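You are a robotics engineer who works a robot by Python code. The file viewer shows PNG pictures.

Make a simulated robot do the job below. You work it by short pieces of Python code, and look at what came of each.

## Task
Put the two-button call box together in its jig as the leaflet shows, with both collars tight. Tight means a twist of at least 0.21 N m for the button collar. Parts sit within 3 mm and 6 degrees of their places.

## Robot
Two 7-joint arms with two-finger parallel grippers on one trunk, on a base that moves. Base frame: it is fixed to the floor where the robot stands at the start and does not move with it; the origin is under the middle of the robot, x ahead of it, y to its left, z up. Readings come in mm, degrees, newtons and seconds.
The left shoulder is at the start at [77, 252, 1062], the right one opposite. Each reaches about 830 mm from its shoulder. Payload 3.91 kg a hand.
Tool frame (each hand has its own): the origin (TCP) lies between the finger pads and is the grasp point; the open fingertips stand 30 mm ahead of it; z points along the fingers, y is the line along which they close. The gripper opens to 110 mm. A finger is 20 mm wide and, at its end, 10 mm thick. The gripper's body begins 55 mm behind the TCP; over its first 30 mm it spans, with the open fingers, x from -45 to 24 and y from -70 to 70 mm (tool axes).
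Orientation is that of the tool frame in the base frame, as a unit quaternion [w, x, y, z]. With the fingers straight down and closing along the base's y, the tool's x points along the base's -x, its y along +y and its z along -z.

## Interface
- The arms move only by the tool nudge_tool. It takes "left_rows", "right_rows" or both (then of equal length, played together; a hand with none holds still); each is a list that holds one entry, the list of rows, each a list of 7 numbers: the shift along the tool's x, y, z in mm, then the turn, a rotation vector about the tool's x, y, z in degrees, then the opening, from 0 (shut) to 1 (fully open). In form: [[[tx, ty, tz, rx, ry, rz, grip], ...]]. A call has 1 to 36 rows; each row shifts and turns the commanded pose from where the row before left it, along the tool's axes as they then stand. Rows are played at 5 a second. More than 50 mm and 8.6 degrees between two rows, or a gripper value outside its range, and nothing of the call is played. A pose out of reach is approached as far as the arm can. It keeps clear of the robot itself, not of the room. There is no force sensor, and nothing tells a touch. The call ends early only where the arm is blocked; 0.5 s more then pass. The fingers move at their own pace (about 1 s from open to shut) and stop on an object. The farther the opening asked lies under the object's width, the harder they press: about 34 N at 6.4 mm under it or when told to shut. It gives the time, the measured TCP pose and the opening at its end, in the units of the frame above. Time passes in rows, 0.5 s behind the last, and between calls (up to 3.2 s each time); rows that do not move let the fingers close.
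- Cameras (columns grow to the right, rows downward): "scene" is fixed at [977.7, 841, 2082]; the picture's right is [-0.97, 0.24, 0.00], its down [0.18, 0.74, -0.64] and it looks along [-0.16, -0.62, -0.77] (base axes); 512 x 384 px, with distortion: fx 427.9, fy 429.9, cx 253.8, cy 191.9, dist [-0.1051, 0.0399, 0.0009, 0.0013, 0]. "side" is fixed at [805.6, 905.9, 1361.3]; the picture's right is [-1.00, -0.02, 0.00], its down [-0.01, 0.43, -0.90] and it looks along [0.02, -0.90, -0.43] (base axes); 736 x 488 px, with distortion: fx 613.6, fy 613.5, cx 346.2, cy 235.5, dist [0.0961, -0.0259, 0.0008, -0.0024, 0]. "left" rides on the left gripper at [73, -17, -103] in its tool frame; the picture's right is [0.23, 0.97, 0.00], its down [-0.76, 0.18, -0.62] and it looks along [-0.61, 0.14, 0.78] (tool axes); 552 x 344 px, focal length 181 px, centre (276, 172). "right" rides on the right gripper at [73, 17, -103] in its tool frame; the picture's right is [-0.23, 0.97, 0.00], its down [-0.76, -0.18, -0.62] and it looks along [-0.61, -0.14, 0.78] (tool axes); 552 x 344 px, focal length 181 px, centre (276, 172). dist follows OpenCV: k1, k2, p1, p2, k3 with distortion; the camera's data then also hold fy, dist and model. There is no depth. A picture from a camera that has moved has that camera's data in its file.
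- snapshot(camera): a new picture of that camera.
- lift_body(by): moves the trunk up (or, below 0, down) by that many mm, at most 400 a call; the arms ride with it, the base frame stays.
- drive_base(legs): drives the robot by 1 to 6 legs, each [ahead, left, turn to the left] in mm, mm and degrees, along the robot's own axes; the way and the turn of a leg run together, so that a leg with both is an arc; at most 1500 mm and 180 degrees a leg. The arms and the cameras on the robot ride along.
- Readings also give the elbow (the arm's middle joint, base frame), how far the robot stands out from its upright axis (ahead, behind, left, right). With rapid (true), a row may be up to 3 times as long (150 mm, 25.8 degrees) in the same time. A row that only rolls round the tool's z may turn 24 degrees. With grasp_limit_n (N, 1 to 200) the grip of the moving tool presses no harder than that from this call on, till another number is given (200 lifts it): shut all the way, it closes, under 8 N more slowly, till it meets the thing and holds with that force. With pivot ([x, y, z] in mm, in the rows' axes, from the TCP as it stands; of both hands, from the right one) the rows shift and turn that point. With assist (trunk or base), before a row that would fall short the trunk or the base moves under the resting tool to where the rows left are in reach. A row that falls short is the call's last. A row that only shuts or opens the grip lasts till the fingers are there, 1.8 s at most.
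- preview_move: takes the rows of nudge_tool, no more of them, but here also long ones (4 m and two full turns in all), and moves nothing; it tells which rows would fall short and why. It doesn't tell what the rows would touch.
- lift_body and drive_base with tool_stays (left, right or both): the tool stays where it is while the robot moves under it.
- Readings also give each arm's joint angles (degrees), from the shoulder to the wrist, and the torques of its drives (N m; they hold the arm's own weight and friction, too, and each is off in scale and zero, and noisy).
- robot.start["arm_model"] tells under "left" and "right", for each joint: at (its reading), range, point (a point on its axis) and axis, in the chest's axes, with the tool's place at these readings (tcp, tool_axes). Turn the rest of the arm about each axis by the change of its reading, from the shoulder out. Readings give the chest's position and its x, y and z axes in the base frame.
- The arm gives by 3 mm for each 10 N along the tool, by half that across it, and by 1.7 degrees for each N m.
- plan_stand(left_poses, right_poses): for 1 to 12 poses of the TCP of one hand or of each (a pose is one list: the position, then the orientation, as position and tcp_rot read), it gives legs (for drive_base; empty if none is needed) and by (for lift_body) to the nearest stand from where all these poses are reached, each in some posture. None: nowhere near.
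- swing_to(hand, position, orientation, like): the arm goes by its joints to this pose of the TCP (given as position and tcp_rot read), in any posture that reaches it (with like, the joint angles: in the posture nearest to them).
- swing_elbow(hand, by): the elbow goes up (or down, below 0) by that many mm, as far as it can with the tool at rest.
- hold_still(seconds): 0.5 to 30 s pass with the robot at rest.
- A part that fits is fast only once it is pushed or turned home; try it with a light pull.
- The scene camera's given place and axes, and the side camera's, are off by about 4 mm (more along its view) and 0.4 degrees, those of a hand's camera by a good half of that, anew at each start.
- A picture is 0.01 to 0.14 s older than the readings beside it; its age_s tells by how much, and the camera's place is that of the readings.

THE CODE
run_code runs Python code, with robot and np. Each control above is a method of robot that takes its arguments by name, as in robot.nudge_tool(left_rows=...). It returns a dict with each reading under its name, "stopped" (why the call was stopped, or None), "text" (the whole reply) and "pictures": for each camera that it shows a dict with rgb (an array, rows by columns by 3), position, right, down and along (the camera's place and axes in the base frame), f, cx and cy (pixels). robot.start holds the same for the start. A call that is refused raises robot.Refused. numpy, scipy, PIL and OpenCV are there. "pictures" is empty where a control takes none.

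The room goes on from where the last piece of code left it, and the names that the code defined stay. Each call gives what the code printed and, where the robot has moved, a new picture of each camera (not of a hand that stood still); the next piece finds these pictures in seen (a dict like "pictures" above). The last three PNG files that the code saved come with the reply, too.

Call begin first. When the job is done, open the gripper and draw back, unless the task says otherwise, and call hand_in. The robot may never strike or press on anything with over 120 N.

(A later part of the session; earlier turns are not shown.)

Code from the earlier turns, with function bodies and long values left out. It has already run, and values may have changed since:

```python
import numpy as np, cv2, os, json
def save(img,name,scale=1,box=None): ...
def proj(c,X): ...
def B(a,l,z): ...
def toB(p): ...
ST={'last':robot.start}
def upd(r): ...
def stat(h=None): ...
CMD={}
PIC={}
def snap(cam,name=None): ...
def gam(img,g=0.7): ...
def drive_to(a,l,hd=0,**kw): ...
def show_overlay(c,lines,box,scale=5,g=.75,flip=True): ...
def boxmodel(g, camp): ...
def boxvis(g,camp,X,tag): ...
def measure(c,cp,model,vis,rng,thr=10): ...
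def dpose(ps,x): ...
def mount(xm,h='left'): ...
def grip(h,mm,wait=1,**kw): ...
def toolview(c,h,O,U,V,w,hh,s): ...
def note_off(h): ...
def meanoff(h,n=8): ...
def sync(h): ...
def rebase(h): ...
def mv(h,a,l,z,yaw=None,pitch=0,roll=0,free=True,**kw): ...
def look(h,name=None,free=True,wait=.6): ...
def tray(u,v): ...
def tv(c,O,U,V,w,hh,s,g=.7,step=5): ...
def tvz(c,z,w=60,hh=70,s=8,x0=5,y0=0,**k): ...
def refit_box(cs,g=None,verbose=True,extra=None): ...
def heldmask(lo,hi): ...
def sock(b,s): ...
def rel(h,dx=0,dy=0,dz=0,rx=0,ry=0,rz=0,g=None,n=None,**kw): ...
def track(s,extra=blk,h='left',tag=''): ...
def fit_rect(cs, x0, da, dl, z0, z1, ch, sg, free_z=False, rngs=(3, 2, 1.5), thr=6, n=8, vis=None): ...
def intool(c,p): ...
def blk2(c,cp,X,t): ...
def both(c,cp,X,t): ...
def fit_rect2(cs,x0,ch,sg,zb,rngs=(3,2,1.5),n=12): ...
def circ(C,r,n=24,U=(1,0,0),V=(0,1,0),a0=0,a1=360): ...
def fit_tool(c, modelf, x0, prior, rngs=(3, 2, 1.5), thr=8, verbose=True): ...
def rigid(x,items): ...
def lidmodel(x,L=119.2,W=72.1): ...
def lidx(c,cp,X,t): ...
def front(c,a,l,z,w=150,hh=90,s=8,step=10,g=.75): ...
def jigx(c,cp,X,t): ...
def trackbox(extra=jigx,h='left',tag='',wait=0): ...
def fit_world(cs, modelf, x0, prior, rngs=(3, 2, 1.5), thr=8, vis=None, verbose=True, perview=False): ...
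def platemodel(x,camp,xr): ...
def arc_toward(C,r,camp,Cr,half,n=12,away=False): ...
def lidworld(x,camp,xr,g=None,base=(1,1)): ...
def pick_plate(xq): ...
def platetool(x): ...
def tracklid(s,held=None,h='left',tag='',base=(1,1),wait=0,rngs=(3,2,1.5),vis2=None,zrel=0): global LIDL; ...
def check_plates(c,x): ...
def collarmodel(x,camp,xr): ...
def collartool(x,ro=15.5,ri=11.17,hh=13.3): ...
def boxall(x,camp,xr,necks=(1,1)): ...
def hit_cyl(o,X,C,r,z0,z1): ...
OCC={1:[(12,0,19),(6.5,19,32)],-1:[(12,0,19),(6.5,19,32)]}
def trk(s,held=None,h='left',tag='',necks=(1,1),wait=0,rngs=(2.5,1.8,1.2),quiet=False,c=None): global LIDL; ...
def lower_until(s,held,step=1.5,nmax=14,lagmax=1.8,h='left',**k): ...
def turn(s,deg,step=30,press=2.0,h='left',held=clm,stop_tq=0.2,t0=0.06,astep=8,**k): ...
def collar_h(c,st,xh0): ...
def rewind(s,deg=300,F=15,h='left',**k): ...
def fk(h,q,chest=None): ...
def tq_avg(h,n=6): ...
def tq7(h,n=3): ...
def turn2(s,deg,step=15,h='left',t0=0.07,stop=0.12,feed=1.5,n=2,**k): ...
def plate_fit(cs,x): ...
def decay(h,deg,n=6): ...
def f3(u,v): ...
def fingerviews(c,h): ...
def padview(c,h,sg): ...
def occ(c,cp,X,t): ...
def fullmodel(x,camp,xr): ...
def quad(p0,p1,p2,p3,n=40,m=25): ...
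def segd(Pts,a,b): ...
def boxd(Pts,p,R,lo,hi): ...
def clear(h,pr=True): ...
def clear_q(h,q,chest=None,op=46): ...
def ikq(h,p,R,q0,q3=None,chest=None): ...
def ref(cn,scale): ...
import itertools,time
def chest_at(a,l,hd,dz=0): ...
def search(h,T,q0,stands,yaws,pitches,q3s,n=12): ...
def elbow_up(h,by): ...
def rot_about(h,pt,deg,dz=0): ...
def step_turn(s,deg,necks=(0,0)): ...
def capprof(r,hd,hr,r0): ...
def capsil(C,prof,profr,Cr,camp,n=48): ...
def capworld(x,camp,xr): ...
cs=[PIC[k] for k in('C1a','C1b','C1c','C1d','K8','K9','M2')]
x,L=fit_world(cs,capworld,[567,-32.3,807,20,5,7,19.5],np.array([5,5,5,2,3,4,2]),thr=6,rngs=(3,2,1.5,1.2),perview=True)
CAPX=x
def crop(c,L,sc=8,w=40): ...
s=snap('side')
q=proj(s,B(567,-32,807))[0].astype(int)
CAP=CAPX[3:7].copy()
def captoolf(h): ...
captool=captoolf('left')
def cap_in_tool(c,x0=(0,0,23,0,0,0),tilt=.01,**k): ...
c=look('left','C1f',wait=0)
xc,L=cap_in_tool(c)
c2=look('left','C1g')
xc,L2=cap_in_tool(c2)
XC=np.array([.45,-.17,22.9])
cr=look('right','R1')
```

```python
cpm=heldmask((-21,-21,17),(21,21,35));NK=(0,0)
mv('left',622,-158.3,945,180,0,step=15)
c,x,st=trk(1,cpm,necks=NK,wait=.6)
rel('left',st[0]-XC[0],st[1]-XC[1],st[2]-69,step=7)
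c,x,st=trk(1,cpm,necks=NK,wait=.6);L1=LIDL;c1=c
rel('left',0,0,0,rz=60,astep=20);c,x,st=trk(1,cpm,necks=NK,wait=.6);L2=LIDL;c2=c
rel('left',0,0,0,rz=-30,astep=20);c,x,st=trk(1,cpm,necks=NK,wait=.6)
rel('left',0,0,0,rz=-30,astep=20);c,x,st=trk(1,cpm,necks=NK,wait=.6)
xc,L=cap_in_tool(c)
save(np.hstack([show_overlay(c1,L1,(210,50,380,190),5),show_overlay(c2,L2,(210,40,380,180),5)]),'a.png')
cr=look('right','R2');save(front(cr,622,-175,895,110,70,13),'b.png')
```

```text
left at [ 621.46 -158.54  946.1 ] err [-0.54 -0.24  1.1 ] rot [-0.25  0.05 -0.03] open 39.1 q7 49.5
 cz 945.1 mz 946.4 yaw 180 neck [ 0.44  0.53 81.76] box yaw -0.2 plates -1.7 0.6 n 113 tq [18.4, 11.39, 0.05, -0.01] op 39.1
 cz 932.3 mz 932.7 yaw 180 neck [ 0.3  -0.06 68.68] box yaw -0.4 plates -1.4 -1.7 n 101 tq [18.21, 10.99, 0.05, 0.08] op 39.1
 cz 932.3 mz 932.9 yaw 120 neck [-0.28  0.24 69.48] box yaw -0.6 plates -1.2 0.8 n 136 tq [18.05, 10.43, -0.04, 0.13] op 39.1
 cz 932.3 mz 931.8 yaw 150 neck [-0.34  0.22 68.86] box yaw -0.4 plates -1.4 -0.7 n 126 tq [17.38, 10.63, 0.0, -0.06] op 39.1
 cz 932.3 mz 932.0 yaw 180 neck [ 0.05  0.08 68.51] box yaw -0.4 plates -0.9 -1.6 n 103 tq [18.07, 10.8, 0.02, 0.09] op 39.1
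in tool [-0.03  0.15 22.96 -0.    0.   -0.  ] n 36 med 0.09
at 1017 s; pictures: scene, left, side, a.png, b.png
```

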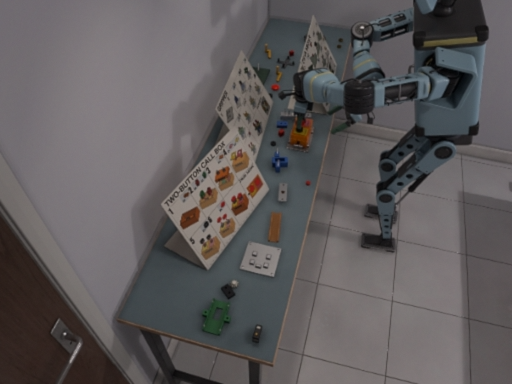

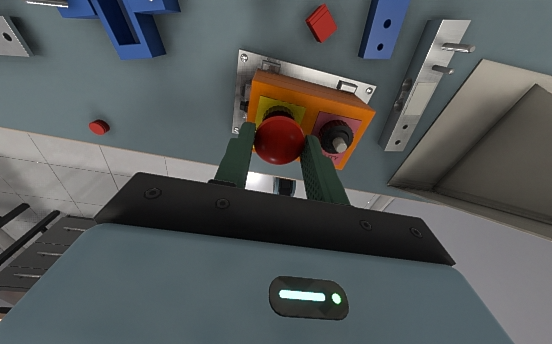

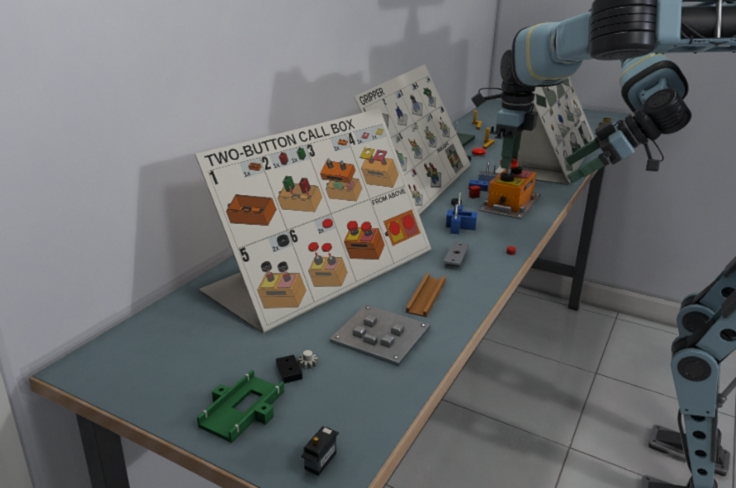

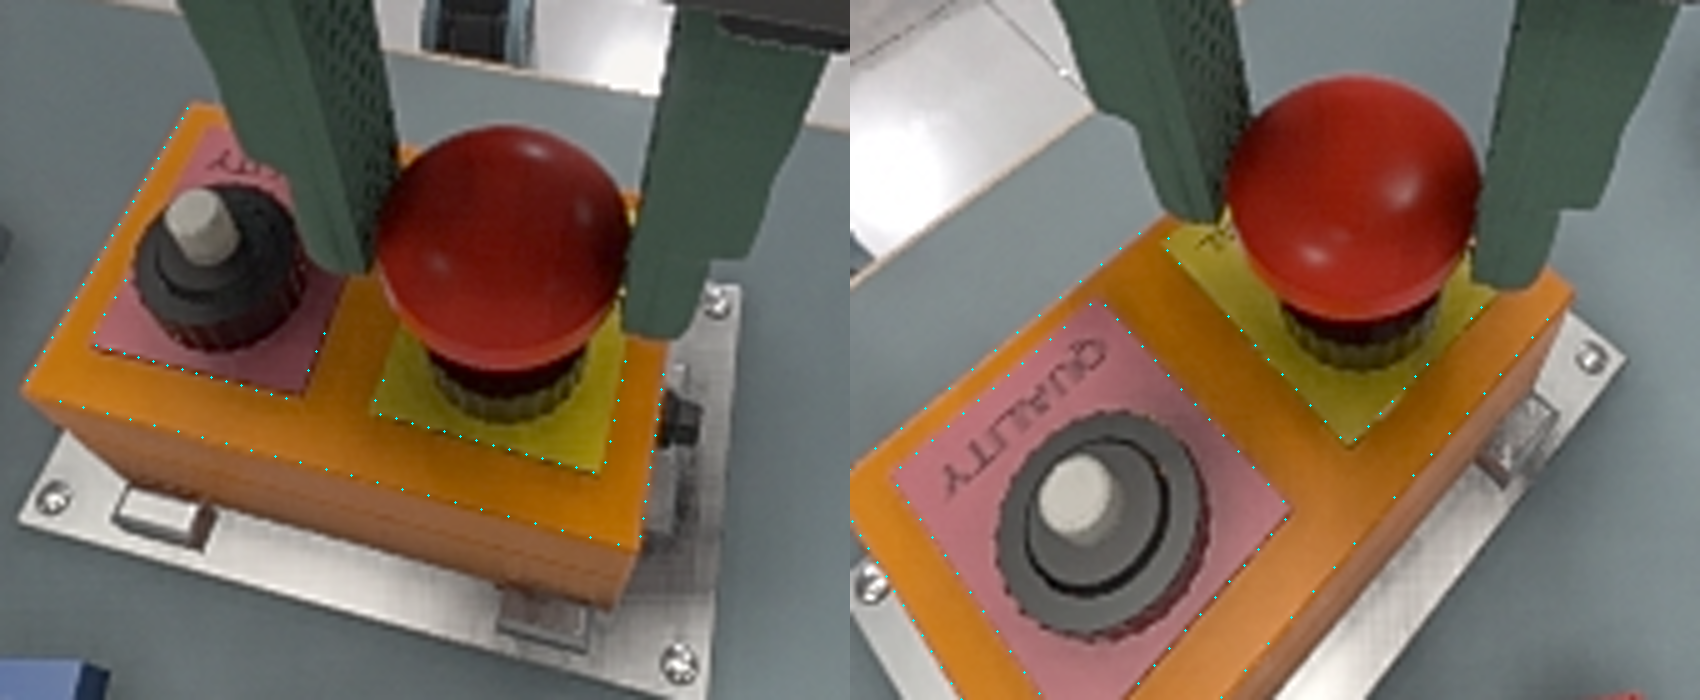

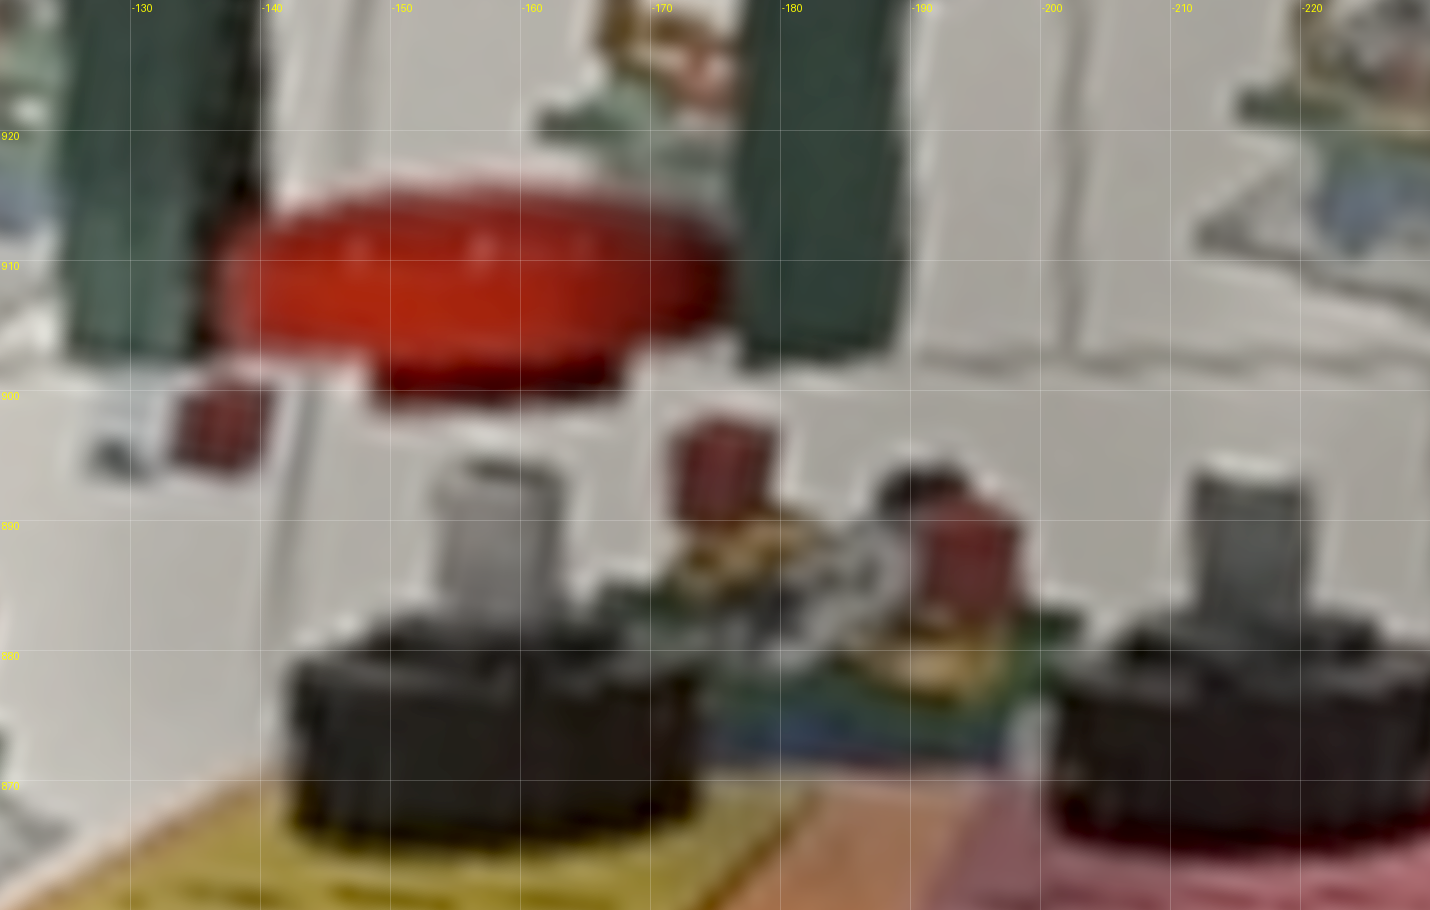

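```python
rel('left',st[0]-.25,st[1]-0,0)
c,x,st=trk(1,cpm,necks=NK);z0=st[2];D=0;HIST=[]
def push(s,step,n,lagmax,tag=''):
    global D
    for i in range(n):
        r=rel('left',0,0,step);D+=step;c,x,st=trk(s,cpm,necks=NK,quiet=True);xc,_=cap_in_tool(c,verbose=False)
        lag=D-(z0-st[2]);tq=r['left_joint torques'];HIST.append((D,st[2],lag))
        print('D %.1f'%D,'neck',st,'lag %.1f'%lag,'cap',xc[:3],'mz %.1f'%c['tcp'][0][2],'tq',tq[0],tq[1],tq[3],tq[5],'op',c['op'])
        if lag>lagmax:break
    return c,x,st
c,x,st=push(1,1.2,14,2.0)
cr=look('right','R3',wait=0);save(front(cr,622,-175,895,110,70,13),'b.png')
```

```text
cz 932.3 mz 932.0 yaw 180 neck [-0.03  0.11 68.55] box yaw -0.4 plates -1.0 -1.6 n 103 tq [17.94, 10.07, 0.07, 0.11] op 39.1
D 1.2 neck [-0.09  0.17 67.52] lag 0.2 cap [-0.02  0.14 22.95] mz 931.7 tq 18.18 -1.65 -1.55 -0.13 op 39.1
D 2.4 neck [-0.05  0.19 66.48] lag 0.3 cap [-0.08  0.16 23.03] mz 931.5 tq 17.66 -0.88 -0.71 0.04 op 39.1
D 3.6 neck [-0.46 -0.8  65.16] lag 0.2 cap [-0.01  0.15 22.95] mz 928.9 tq 17.32 -0.17 -0.69 -0.08 op 39.1
D 4.8 neck [-0.13 -0.33 63.44] lag -0.3 cap [-0.12  0.26 23.15] mz 928.0 tq 17.88 -2.18 -1.17 -0.12 op 39.1
D 6.0 neck [-0.05 -0.3  62.55] lag 0.0 cap [-0.12  0.22 23.11] mz 926.1 tq 17.83 -1.09 -1.41 0.06 op 39.1
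D 7.2 neck [ 0.02 -0.22 61.32] lag -0.0 cap [-0.13  0.18 23.1 ] mz 925.4 tq 17.82 -1.24 -0.56 -0.04 op 39.1
D 8.4 neck [ 0.03 -0.12 60.15] lag -0.0 cap [-0.06  0.19 23.02] mz 925.6 tq 17.97 -0.78 -1.44 0.02 op 39.1
D 9.6 neck [ 0.2  -0.08 58.89] lag -0.1 cap [-0.02  0.17 22.94] mz 923.2 tq 17.61 -1.62 -1.07 -0.06 op 39.1
D 10.8 neck [ 0.76 -0.1  57.44] lag -0.3 cap [-3.47  1.04 27.58] mz 921.8 tq 17.57 -1.31 -1.48 -0.02 op 39.1
D 12.0 neck [ 0.15  0.05 56.49] lag -0.1 cap [-3.4   1.02 27.42] mz 920.9 tq 17.74 -1.29 -1.19 0.0 op 39.1
D 13.2 neck [ 0.03  0.09 55.49] lag 0.1 cap [-3.2   1.15 27.26] mz 919.0 tq 17.82 -1.32 -1.42 -0.05 op 39.1
D 14.4 neck [ 0.08  0.1  54.25] lag 0.1 cap [-3.33  1.2  27.47] mz 918.8 tq 17.8 -0.96 -1.35 0.08 op 39.1
D 15.6 neck [ 0.04  0.09 53.33] lag 0.4 cap [-2.78  1.16 26.79] mz 917.5 tq 18.01 -1.02 -1.59 -0.08 op 39.1
D 16.8 neck [ 0.74  0.03 52.19] lag 0.4 cap [ 0.1   0.05 22.67] mz 917.2 tq 17.08 -1.61 -1.73 -0.08 op 39.1
at 1023 s; pictures: scene, left, side, b.png
```

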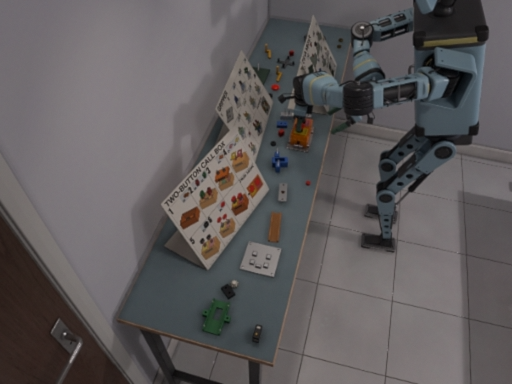

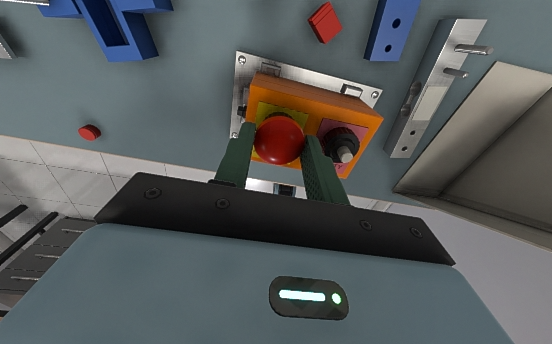

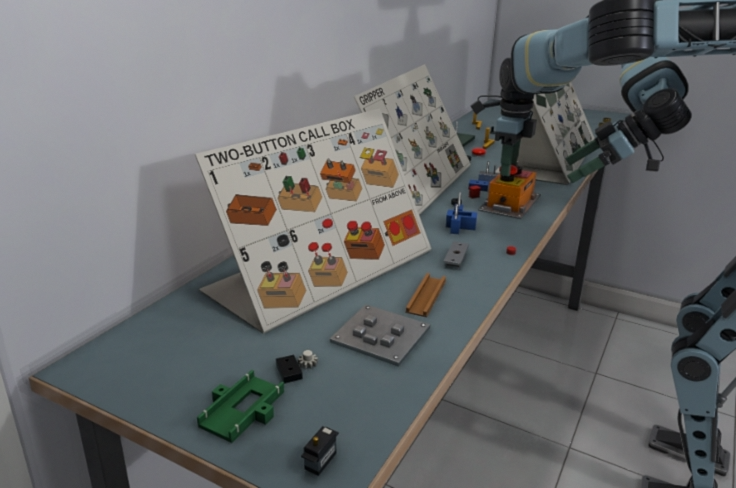

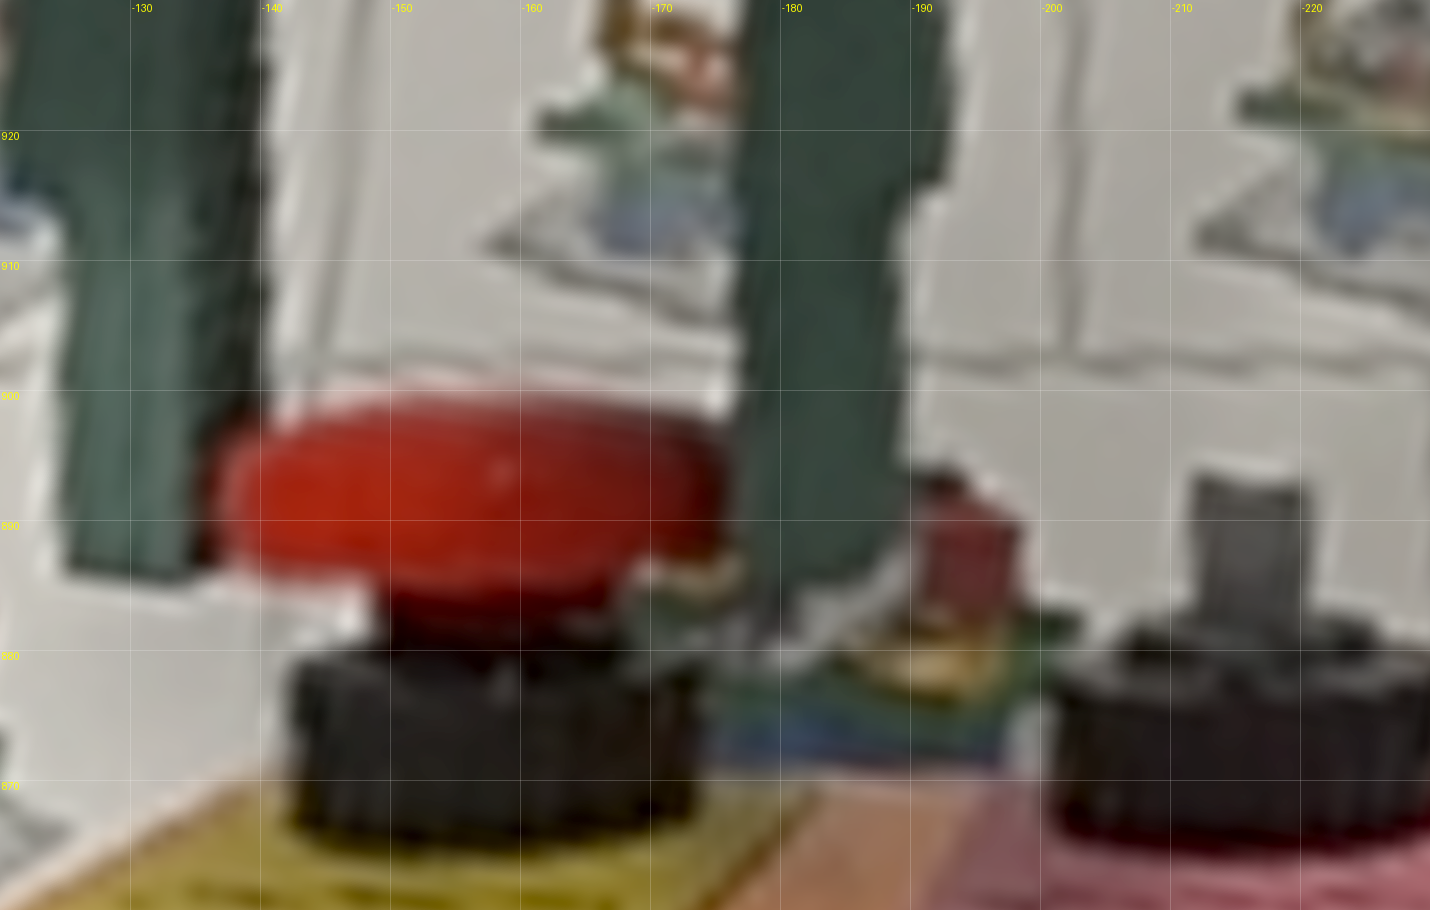

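```python
c,x,st=push(1,1.0,12,8.0)
cr=look('right','R4',wait=0);save(front(cr,622,-175,895,110,70,13),'b.png')
```

```text
D 17.8 neck [ 0.73  0.05 52.09] lag 1.3 cap [-0.01  0.14 22.8 ] mz 917.1 tq 16.11 -2.51 -1.27 -0.24 op 39.1
D 18.8 neck [ 0.44  0.08 52.02] lag 2.3 cap [ 0.3  -0.04 22.24] mz 917.1 tq 14.61 -1.46 -1.75 -0.42 op 39.1
D 19.8 neck [ 0.07  0.09 52.14] lag 3.4 cap [ 0.13  0.03 22.56] mz 917.1 tq 15.37 -1.84 -0.77 -0.3 op 39.1
D 20.8 neck [ 0.05  0.07 52.1 ] lag 4.4 cap [ 0.13  0.07 22.57] mz 917.0 tq 13.41 -2.21 -1.53 -0.45 op 39.1
D 21.8 neck [-0.11  0.06 52.05] lag 5.3 cap [-3.26  0.9  27.02] mz 916.9 tq 12.98 -2.01 -1.03 -0.59 op 39.1
D 22.8 neck [-0.03 -0.03 51.92] lag 6.2 cap [-3.19  0.78 26.73] mz 916.8 tq 12.25 -2.36 -1.76 -0.72 op 39.1
D 23.8 neck [-0.21  0.   51.69] lag 6.9 cap [-0.09  0.14 22.27] mz 915.5 tq 12.03 -2.56 -0.88 -0.81 op 38.9
D 24.8 neck [-0.43 -0.08 50.25] lag 6.5 cap [-0.4   0.13 21.07] mz 914.2 tq 11.73 -2.39 -1.52 -0.67 op 38.9
D 25.8 neck [-0.49 -0.07 50.1 ] lag 7.4 cap [-0.45  0.14 20.87] mz 914.1 tq 12.48 -2.03 -1.04 -0.71 op 39.0
D 26.8 neck [-0.53 -0.11 48.46] lag 6.7 cap [ 3.94 -1.08 13.93] mz 913.1 tq 11.43 -2.62 -0.33 -0.52 op 38.9
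D 27.8 neck [-0.53 -0.12 48.23] lag 7.5 cap [ 5.47 -2.01 12.48] mz 913.1 tq 10.96 -2.41 -0.35 -0.56 op 39.0
D 28.8 neck [-0.63 -0.05 47.65] lag 7.9 cap [ 1.35 -1.37 23.77] mz 912.0 tq 11.21 -2.91 -0.1 -0.66 op 39.0
at 1028 s; pictures: scene, left, side, b.png
```

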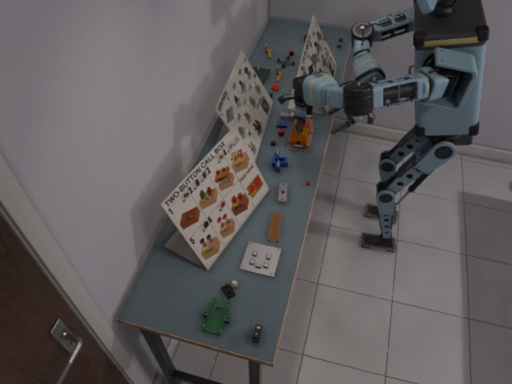

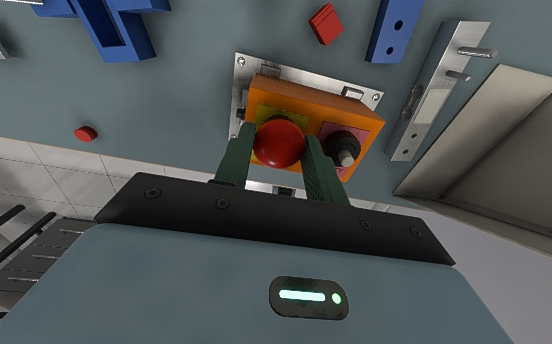

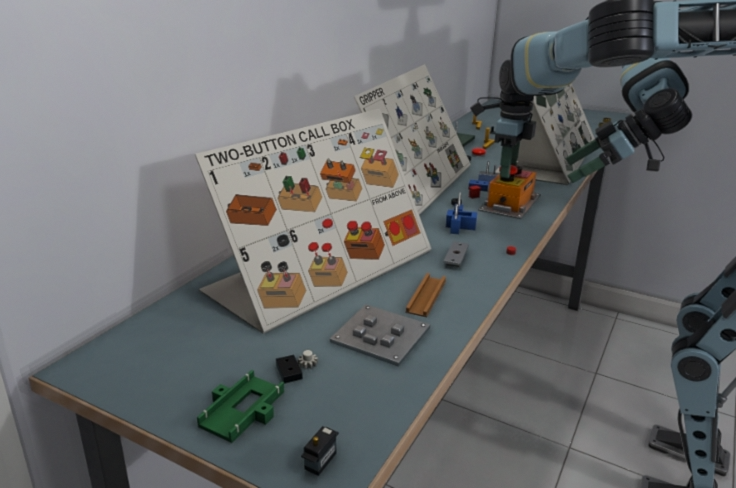

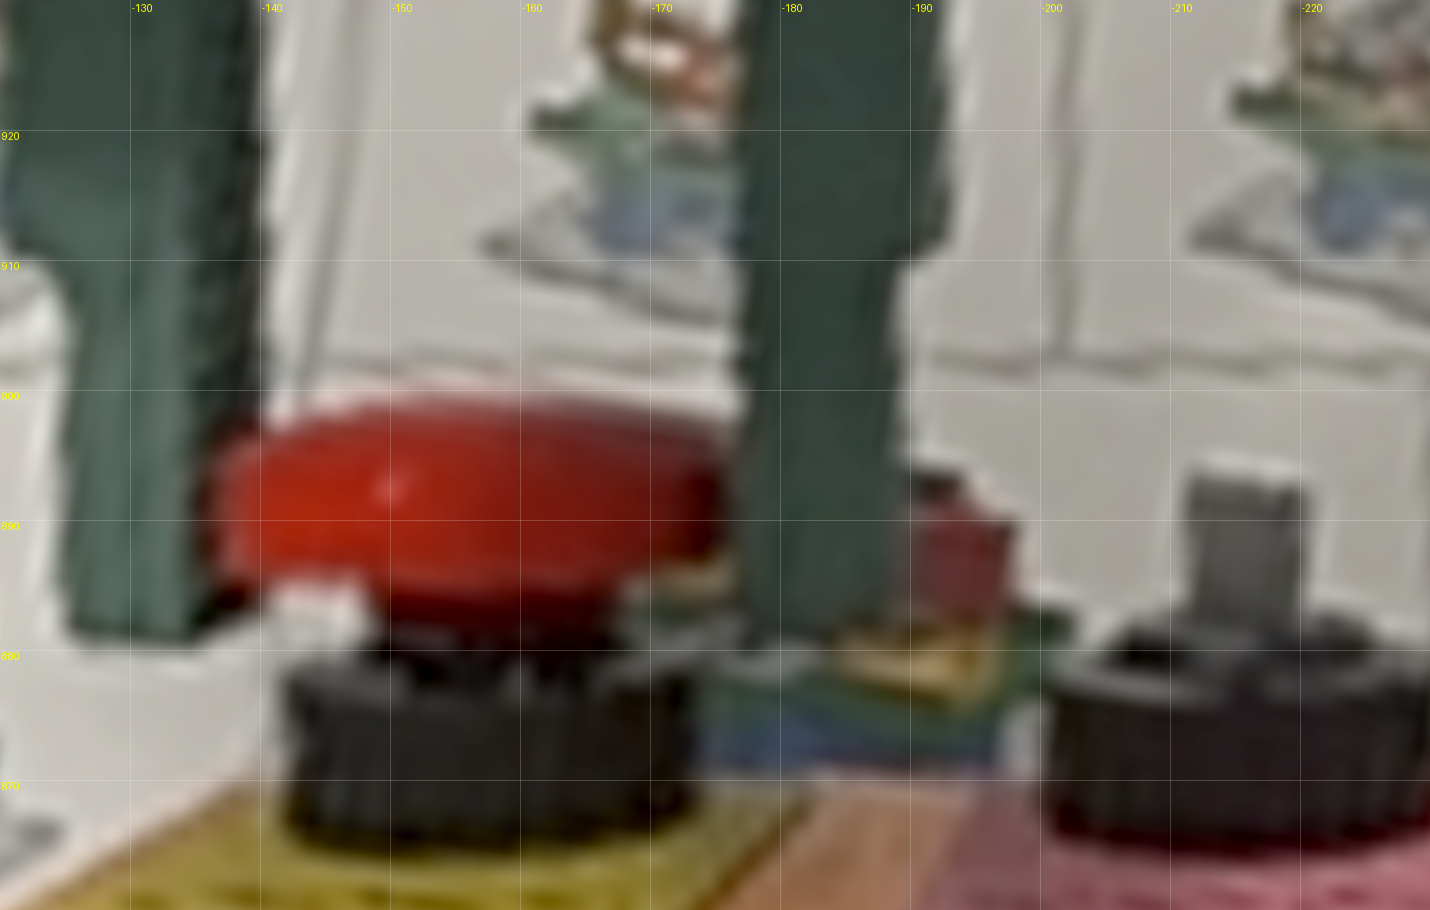

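```python
c,x,st=push(1,-3,2,99)
c,x,st=push(1,-1,5,99)
cr=look('right','R5',wait=0);save(np.vstack([front(PIC[k],622,-185,870,160,90,8) for k in('R4','R5')]),'b.png')
```

```text
D 25.8 neck [-0.48 -0.15 47.49] lag 4.7 cap [ 1.52 -1.44 23.5 ] mz 911.9 tq 13.54 -1.94 -0.04 -0.31 op 39.1
D 22.8 neck [-0.52 -0.11 47.59] lag 1.8 cap [ 1.76 -1.48 22.89] mz 912.0 tq 16.54 -0.95 -0.02 -0.19 op 39.1
D 21.8 neck [ 0.2  -0.26 47.42] lag 0.7 cap [ 1.49 -1.46 23.57] mz 912.0 tq 17.34 -1.14 0.68 0.09 op 39.1
D 20.8 neck [ 0.15 -0.24 47.53] lag -0.2 cap [ 2.21 -3.13 22.3 ] mz 912.0 tq 17.66 -0.64 0.34 0.19 op 39.1
D 19.8 neck [-0.27 -0.15 47.62] lag -1.1 cap [ 1.66 -1.45 23.3 ] mz 912.1 tq 18.74 -1.02 -1.12 0.27 op 39.1
D 18.8 neck [ 0.21 -0.28 47.62] lag -2.1 cap [ 1.62 -1.49 23.45] mz 913.0 tq 20.01 -1.71 -1.63 -0.05 op 39.1
D 17.8 neck [-0.32 -0.18 47.76] lag -3.0 cap [ 1.6  -1.46 23.5 ] mz 913.4 tq 19.24 -0.12 -1.26 -0.09 op 39.1
at 1031 s; pictures: scene, side, b.png
```

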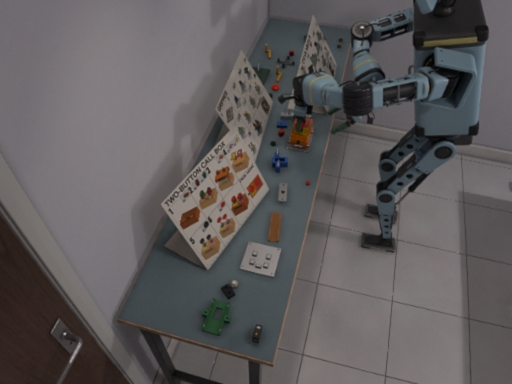

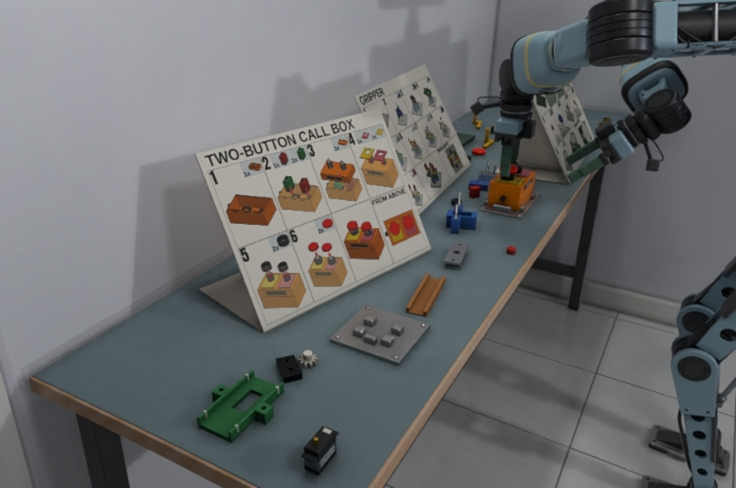

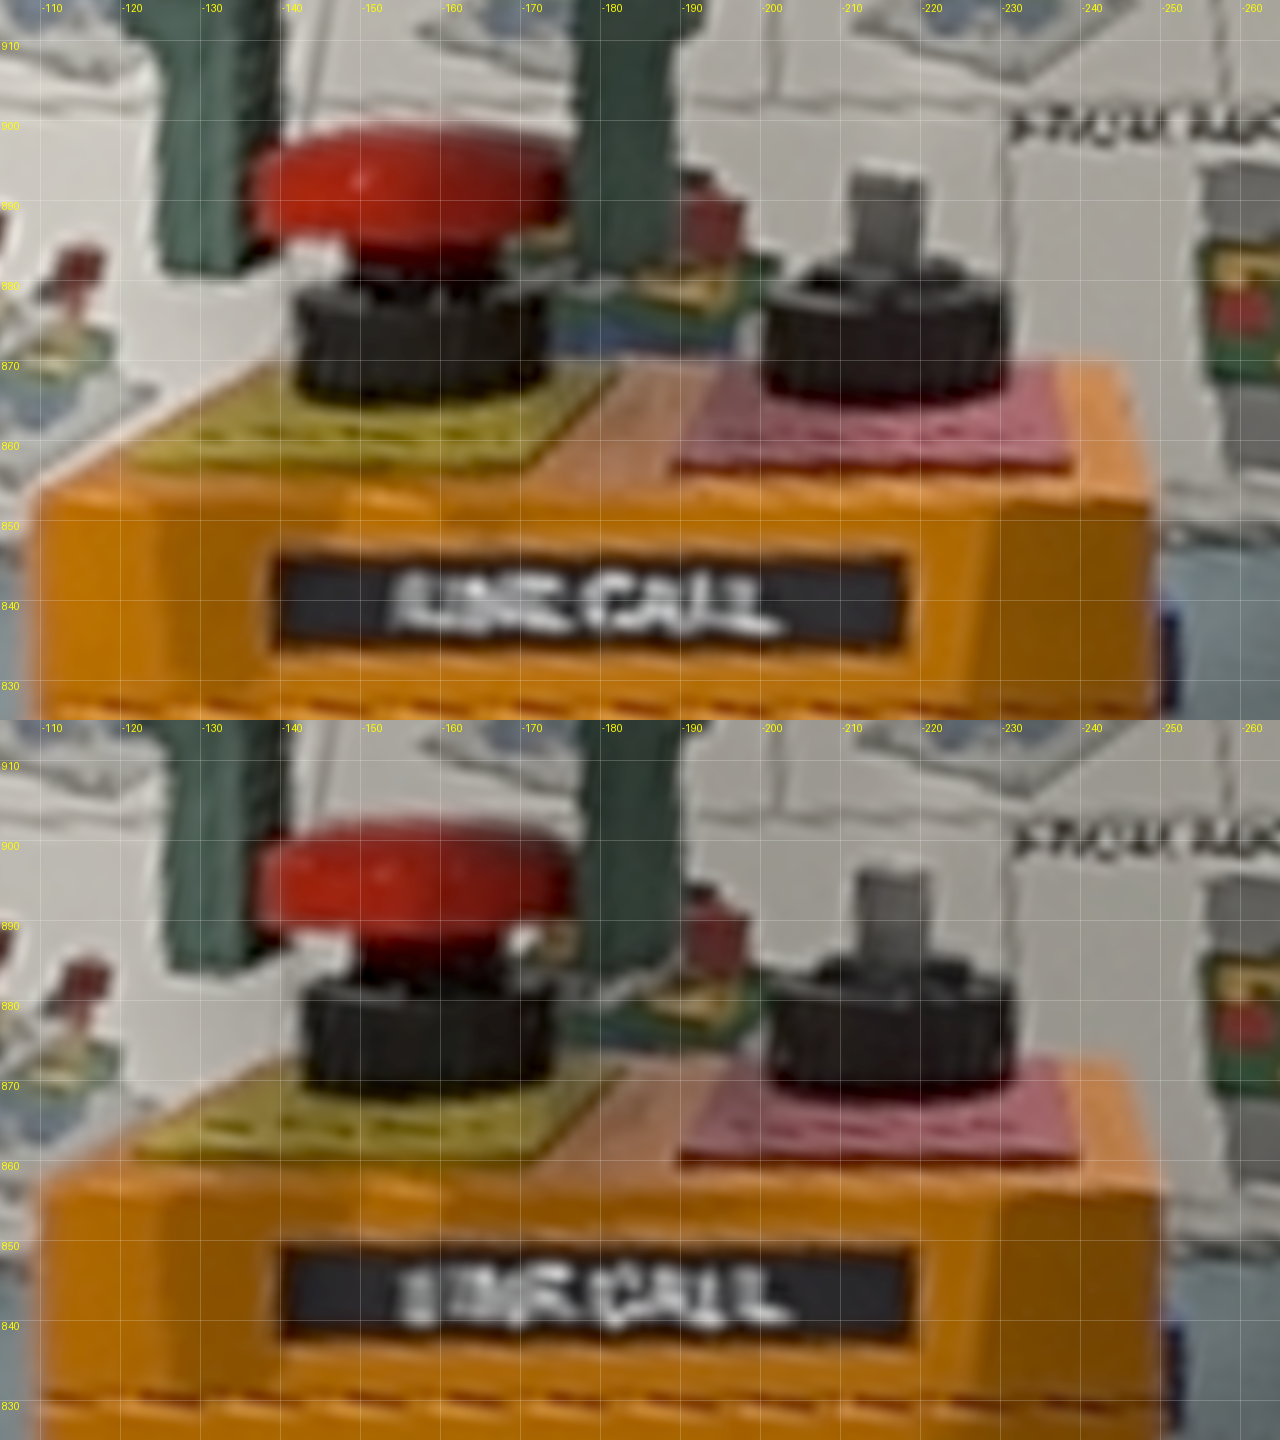

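```python
c,x,st=push(1,1.5,4,99)
cr=look('right','R6',wait=0)
rel('left',0,0,-2);grip('left',50);rel('left',0,0,-50,step=12);sync('left')
cr=look('right','R7');save(np.vstack([front(PIC[k],622,-185,850,170,120,6) for k in('R3','R7')]),'b.png')
mv('left',622,-185,990,180,0);c=look('left');c,x,st=trk(1,None,necks=NK,c=c);print(x)
```

```text
D 19.3 neck [-0.19 -0.17 47.67] lag -1.6 cap [ 1.67 -1.47 23.35] mz 912.9 tq 19.08 -1.53 -1.41 -0.04 op 39.1
D 20.8 neck [-0.4  -0.09 47.65] lag -0.1 cap [ 1.6  -1.48 23.48] mz 910.1 tq 18.48 -0.83 -1.25 -0.1 op 39.1
D 22.3 neck [-0.32 -0.15 47.58] lag 1.3 cap [ 1.89 -1.51 22.78] mz 910.0 tq 16.49 -0.81 0.76 -0.06 op 39.1
D 23.8 neck [ 0.25 -0.25 47.37] lag 2.6 cap [ 2.17 -2.7  22.34] mz 910.0 tq 15.58 -1.48 -0.97 -0.08 op 39.1
left opening 49.9
left at [ 621.8 -184.4  990.3] err [-0.2  0.6  0.3] rot [0.   0.   0.08] open 49.9 q7 52.5
 cz 990.1 mz 990.4 yaw 180 neck [  0.18 -25.62 125.83] box yaw -0.7 plates -0.3 0.9 n 175 tq [18.31, 11.04, 0.04, 0.02] op 49.9
[ 615.83 -187.89   -0.68  864.42   -0.31    0.86]
at 1037 s; pictures: scene, left, side, b.png
```

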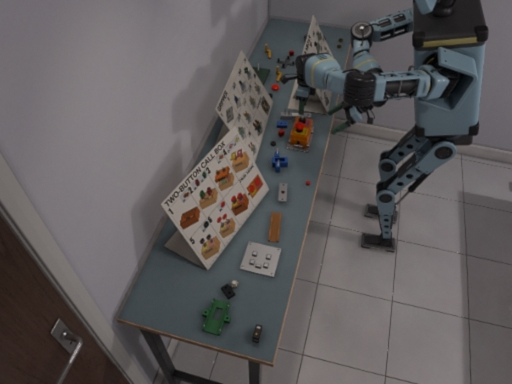

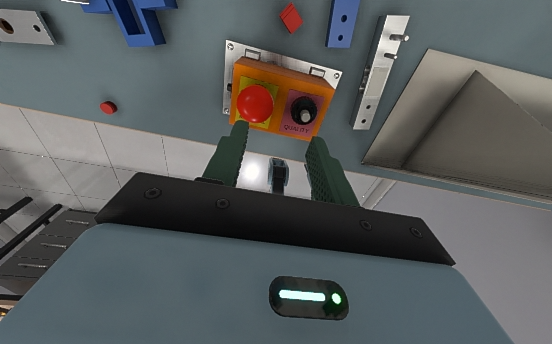

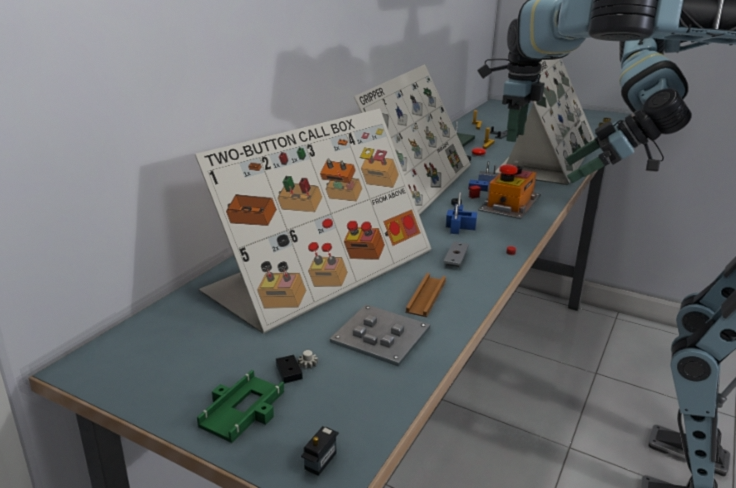

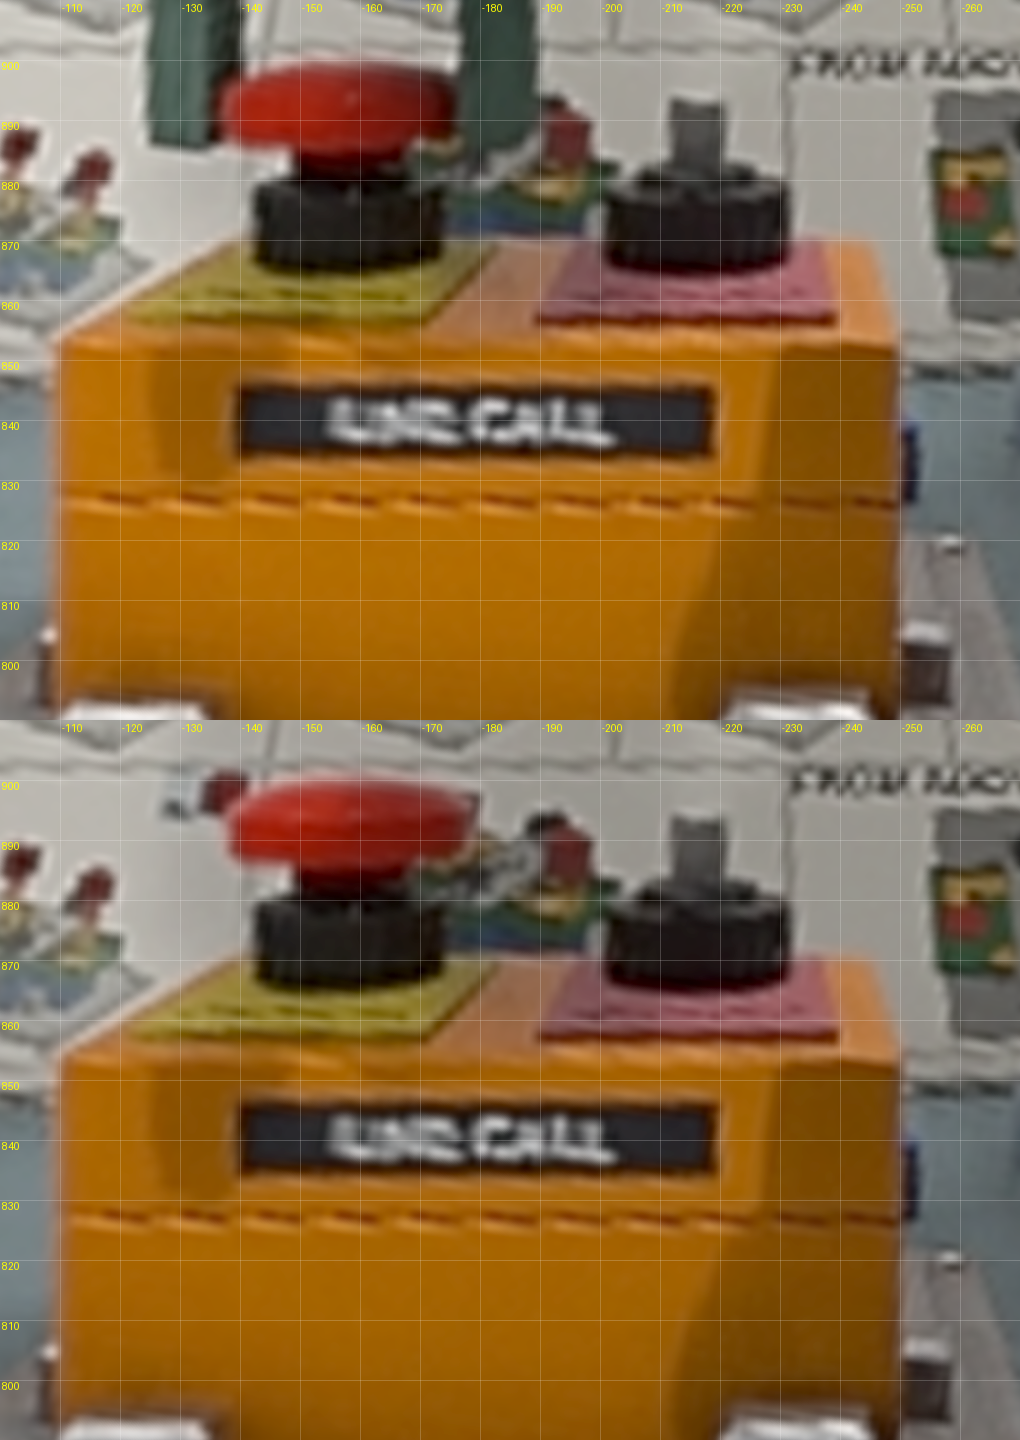

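```python
OCC[1]=[(17,0,16),(12,16,22),(21,20,37)]
mv('right',470,-330,990,15,35);mv('right',440,-400,1100,10,25);mv('right',420,-640,1170,0,10)
r=ST['last'];cp,ca=np.array(r['chest position']),np.array(r['chest axes']).T
bp=np.array([*r['robot x, y, heading'][:2],0]);h0=r['robot x, y, heading'][2]
t=time.time()
S3=search('left',(808,-505,806),np.array([110,10,-128,85,-80,50,-80.]),[(380,l,0) for l in(-480,-530,-580,-630)],[-20,0,20,45,70,90,270],[-10,-5,0,5],[-128])
for o in S3[:20]:print(o)
print(time.time()-t)
```

```text
right at [ 469.67 -330.38  990.4 ] err [-0.33 -0.38  0.4 ] rot [ 0.19 -0.4   0.19] open 110.0 q7 -76.1
right at [ 439.93 -399.83 1100.7 ] err [-0.07  0.17  0.7 ] rot [0.06 0.2  0.21] open 110.0 q7 -74.6
right at [ 421.85 -640.5  1169.9 ] err [ 1.85 -0.5  -0.1 ] rot [ 0.27 -0.12  0.12] open 110.0 q7 -97.4
(43, (380, -630, 0), 0, -10, [106.0, 20.0, -128.0, 91.0, -79.0, 56.0, -116.0], {'c3': ('cam', 44), 'c2': ('fore', 43)}, [737.0, -286.0, 1205.0])
(42, (380, -480, 0), 45, -5, [106.0, -1.0, -128.0, 81.0, -78.0, 50.0, -59.0], {'c3': ('fore', 45), 'c2': ('body', 42)}, [748.0, -255.0, 1203.0])
(42, (380, -530, 0), 45, -5, [106.0, 7.0, -128.0, 88.0, -82.0, 49.0, -59.0], {'c3': ('fore', 46), 'c2': ('body', 42)}, [749.0, -258.0, 1207.0])
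(42, (380, -580, 0), 45, -5, [107.0, 16.0, -128.0, 93.0, -86.0, 50.0, -60.0], {'c3': ('fore', 44), 'c2': ('body', 42)}, [743.0, -261.0, 1208.0])
(41, (380, -580, 0), 0, -10, [106.0, 12.0, -128.0, 86.0, -75.0, 56.0, -114.0], {'c3': ('cam', 44), 'c2': ('fore', 41)}, [746.0, -281.0, 1204.0])
(40, (380, -480, 0), 0, -10, [104.0, -4.0, -128.0, 72.0, -67.0, 57.0, -113.0], {'c3': ('cam', 44), 'c2': ('fore', 40)}, [745.0, -273.0, 1194.0])
(40, (380, -530, 0), 0, -10, [105.0, 4.0, -128.0, 80.0, -71.0, 56.0, -113.0], {'c3': ('cam', 44), 'c2': ('fore', 40)}, [749.0, -277.0, 1201.0])
(39, (380, -530, 0), 45, 0, [107.0, 6.0, -128.0, 89.0, -89.0, 52.0, -52.0], {'c3': ('fore', 39), 'c2': ('body', 49)}, [749.0, -267.0, 1208.0])
(38, (380, -480, 0), 45, 0, [106.0, -2.0, -128.0, 82.0, -84.0, 52.0, -52.0], {'c3': ('fore', 38), 'c2': ('body', 49)}, [747.0, -265.0, 1205.0])
(38, (380, -480, 0), 70, -5, [106.0, 0.0, -128.0, 83.0, -81.0, 48.0, -31.0], {'c3': ('fing', 38), 'c2': ('fore', 50)}, [748.0, -250.0, 1205.0])
(38, (380, -480, 0), 70, 0, [106.0, -2.0, -128.0, 82.0, -84.0, 52.0, -27.0], {'c3': ('fore', 38), 'c2': ('fore', 63)}, [747.0, -265.0, 1205.0])
(38, (380, -530, 0), 70, -5, [107.0, 8.0, -128.0, 90.0, -86.0, 48.0, -31.0], {'c3': ('fing', 38), 'c2': ('fore', 50)}, [748.0, -252.0, 1208.0])
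(38, (380, -530, 0), 70, 0, [107.0, 6.0, -128.0, 89.0, -89.0, 52.0, -27.0], {'c3': ('fing', 38), 'c2': ('fore', 64)}, [749.0, -267.0, 1208.0])
(38, (380, -580, 0), 70, -5, [107.0, 17.0, -128.0, 95.0, -90.0, 48.0, -32.0], {'c3': ('fing', 38), 'c2': ('fore', 51)}, [741.0, -255.0, 1208.0])
(38, (380, -630, 0), 45, -5, [107.0, 24.0, -128.0, 97.0, -89.0, 50.0, -63.0], {'c3': ('fore', 38), 'c2': ('body', 42)}, [730.0, -265.0, 1208.0])
(37, (380, -480, 0), -20, -10, [104.0, -6.0, -128.0, 71.0, -69.0, 60.0, -132.0], {'c3': ('cam', 37), 'c2': ('fore', 49)}, [743.0, -285.0, 1193.0])
(37, (380, -480, 0), 90, -10, [106.0, 4.0, -128.0, 87.0, -86.0, 42.0, -8.0], {'c3': ('fing', 37), 'c2': ('body', 39)}, [749.0, -230.0, 1205.0])
(37, (380, -480, 0), 90, -5, [106.0, 1.0, -128.0, 85.0, -85.0, 47.0, -8.0], {'c3': ('fing', 37), 'c2': ('body', 51)}, [748.0, -248.0, 1206.0])
(37, (380, -480, 0), 90, 0, [106.0, -2.0, -128.0, 82.0, -84.0, 52.0, -7.0], {'c3': ('fing', 37), 'c2': ('body', 62)}, [747.0, -265.0, 1205.0])
(37, (380, -530, 0), -20, -10, [105.0, 2.0, -128.0, 79.0, -73.0, 59.0, -131.0], {'c3': ('cam', 37), 'c2': ('fore', 49)}, [749.0, -288.0, 1200.0])
6.872015476226807
at 1041 s; pictures: scene, right, side
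```

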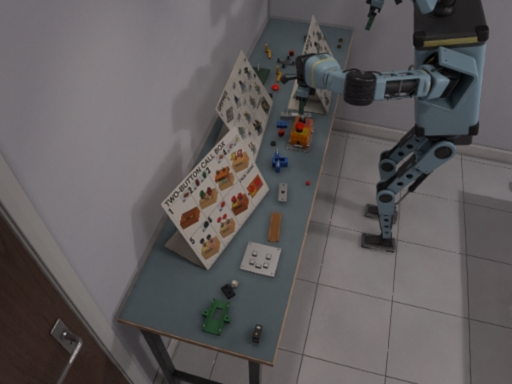

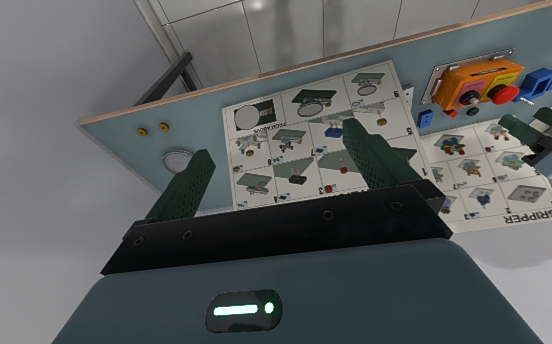

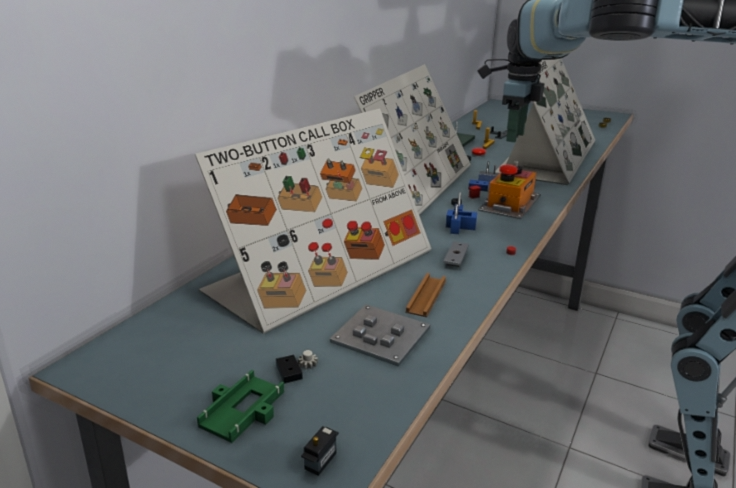

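```python
mv('right',400,-600,1220,0,10);clear('right')
mv('left',560,-200,1100,120,0);mv('left',480,-250,1200,65,0,g=56/110);clear('left');stat()
drive_to(110,-530);drive_to(377,-530)
clear('left');clear('right');stat()
```

```text
right at [ 401.34 -597.99 1219.2 ] err [ 1.34  2.01 -0.8 ] rot [ 0.04 -0.08 -0.04] open 110.0 q7 -88.7
   clear {'c3': ('fing', 291), 'c2': ('fing', 535), 'c1': ('fing', 760), 'wall': ('fore', 565), 'rwall': ('fore', 238)} elbow [ 363. -896. 1319.] wrist [ 368. -599. 1405.] q [128.4, 50.6, -70.5, 136.8, -63.0, 103.4, -88.7]
left at [ 559.19 -199.37 1100.  ] err [-0.81  0.63  0.  ] rot [-0.09 -0.33 -0.03] open 49.9 q7 1.6
left at [ 478.1 -250.  1200.9] err [-1.9  0.   0.9] rot [-0.17  0.16  0.04] open 56.0 q7 -38.3
   clear {'c3': ('fing', 204), 'c2': ('fing', 403), 'c1': ('fore', 442), 'wall': ('fore', 453), 'rwall': ('cam', 842)} elbow [ 384.   40. 1348.] wrist [ 480. -250. 1391.] q [132.7, 40.3, -90.8, 116.5, -63.9, 95.4, -38.3]
left p [ 293.8 -452.5 1200.9] B [ 478.1 -250.  1200.9] yaw 35.6 z [-0. -0. -1.] open 56.0 q [132.7, 40.3, -90.8, 116.5, -63.9, 95.4, -38.3] elbow [352.4, -151.7, 1347.9]
right p [  54.8 -718.2 1220. ] B [ 400.31 -598.8  1220.  ] yaw -29.4 z [ 0.15 -0.09 -0.98] open 110.0 q [126.8, 50.6, -69.7, 136.8, -63.5, 103.8, -88.6] elbow [-120.9, -957.6, 1314.6]
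t 1046.3 base [-104.0, -409.9, -28.6] trunk [-476.0, 39.0] out [430.0, 280.0, 507.0, 563.0]
base (array([ 110.9 , -527.84]), 0.5)
base (array([ 377.8 , -530.34]), 1.0)
   clear {'c3': ('fing', 104), 'c2': ('fing', 181), 'c1': ('fore', 308), 'wall': ('fore', 193), 'rwall': ('cam', 720)} elbow [ 642.  -82. 1347.] wrist [ 740. -371. 1390.] q [132.7, 40.4, -90.8, 116.5, -63.9, 95.4, -38.2]
   clear {'c3': ('fing', 124), 'c2': ('fing', 385), 'c1': ('fing', 784), 'wall': ('fore', 303), 'rwall': ('fore', 115)} elbow [  628. -1018.  1317.] wrist [ 631. -723. 1406.] q [126.8, 50.6, -69.7, 136.8, -63.6, 103.8, -88.6]
left p [ 461.3 -687.5 1200.9] B [ 739.39 -372.51 1200.9 ] yaw 36.1 z [-0. -0. -1.] open 56.0 q [132.7, 40.4, -90.8, 116.5, -63.9, 95.4, -38.2] elbow [518.6, -384.6, 1348.8]
right p [ 223.7 -955.1 1219.8] B [ 663.75 -722.28 1219.8 ] yaw -29.1 z [ 0.15 -0.08 -0.98] open 110.0 q [126.8, 50.6, -69.7, 136.8, -63.6, 103.8, -88.6] elbow [48.1, -1192.2, 1317.5]
t 1052.5 base [68.8, -647.5, -28.4] trunk [-478.0, 37.0] out [430.0, 280.0, 507.0, 563.0]
at 1052 s; pictures: scene, right, left, side
```

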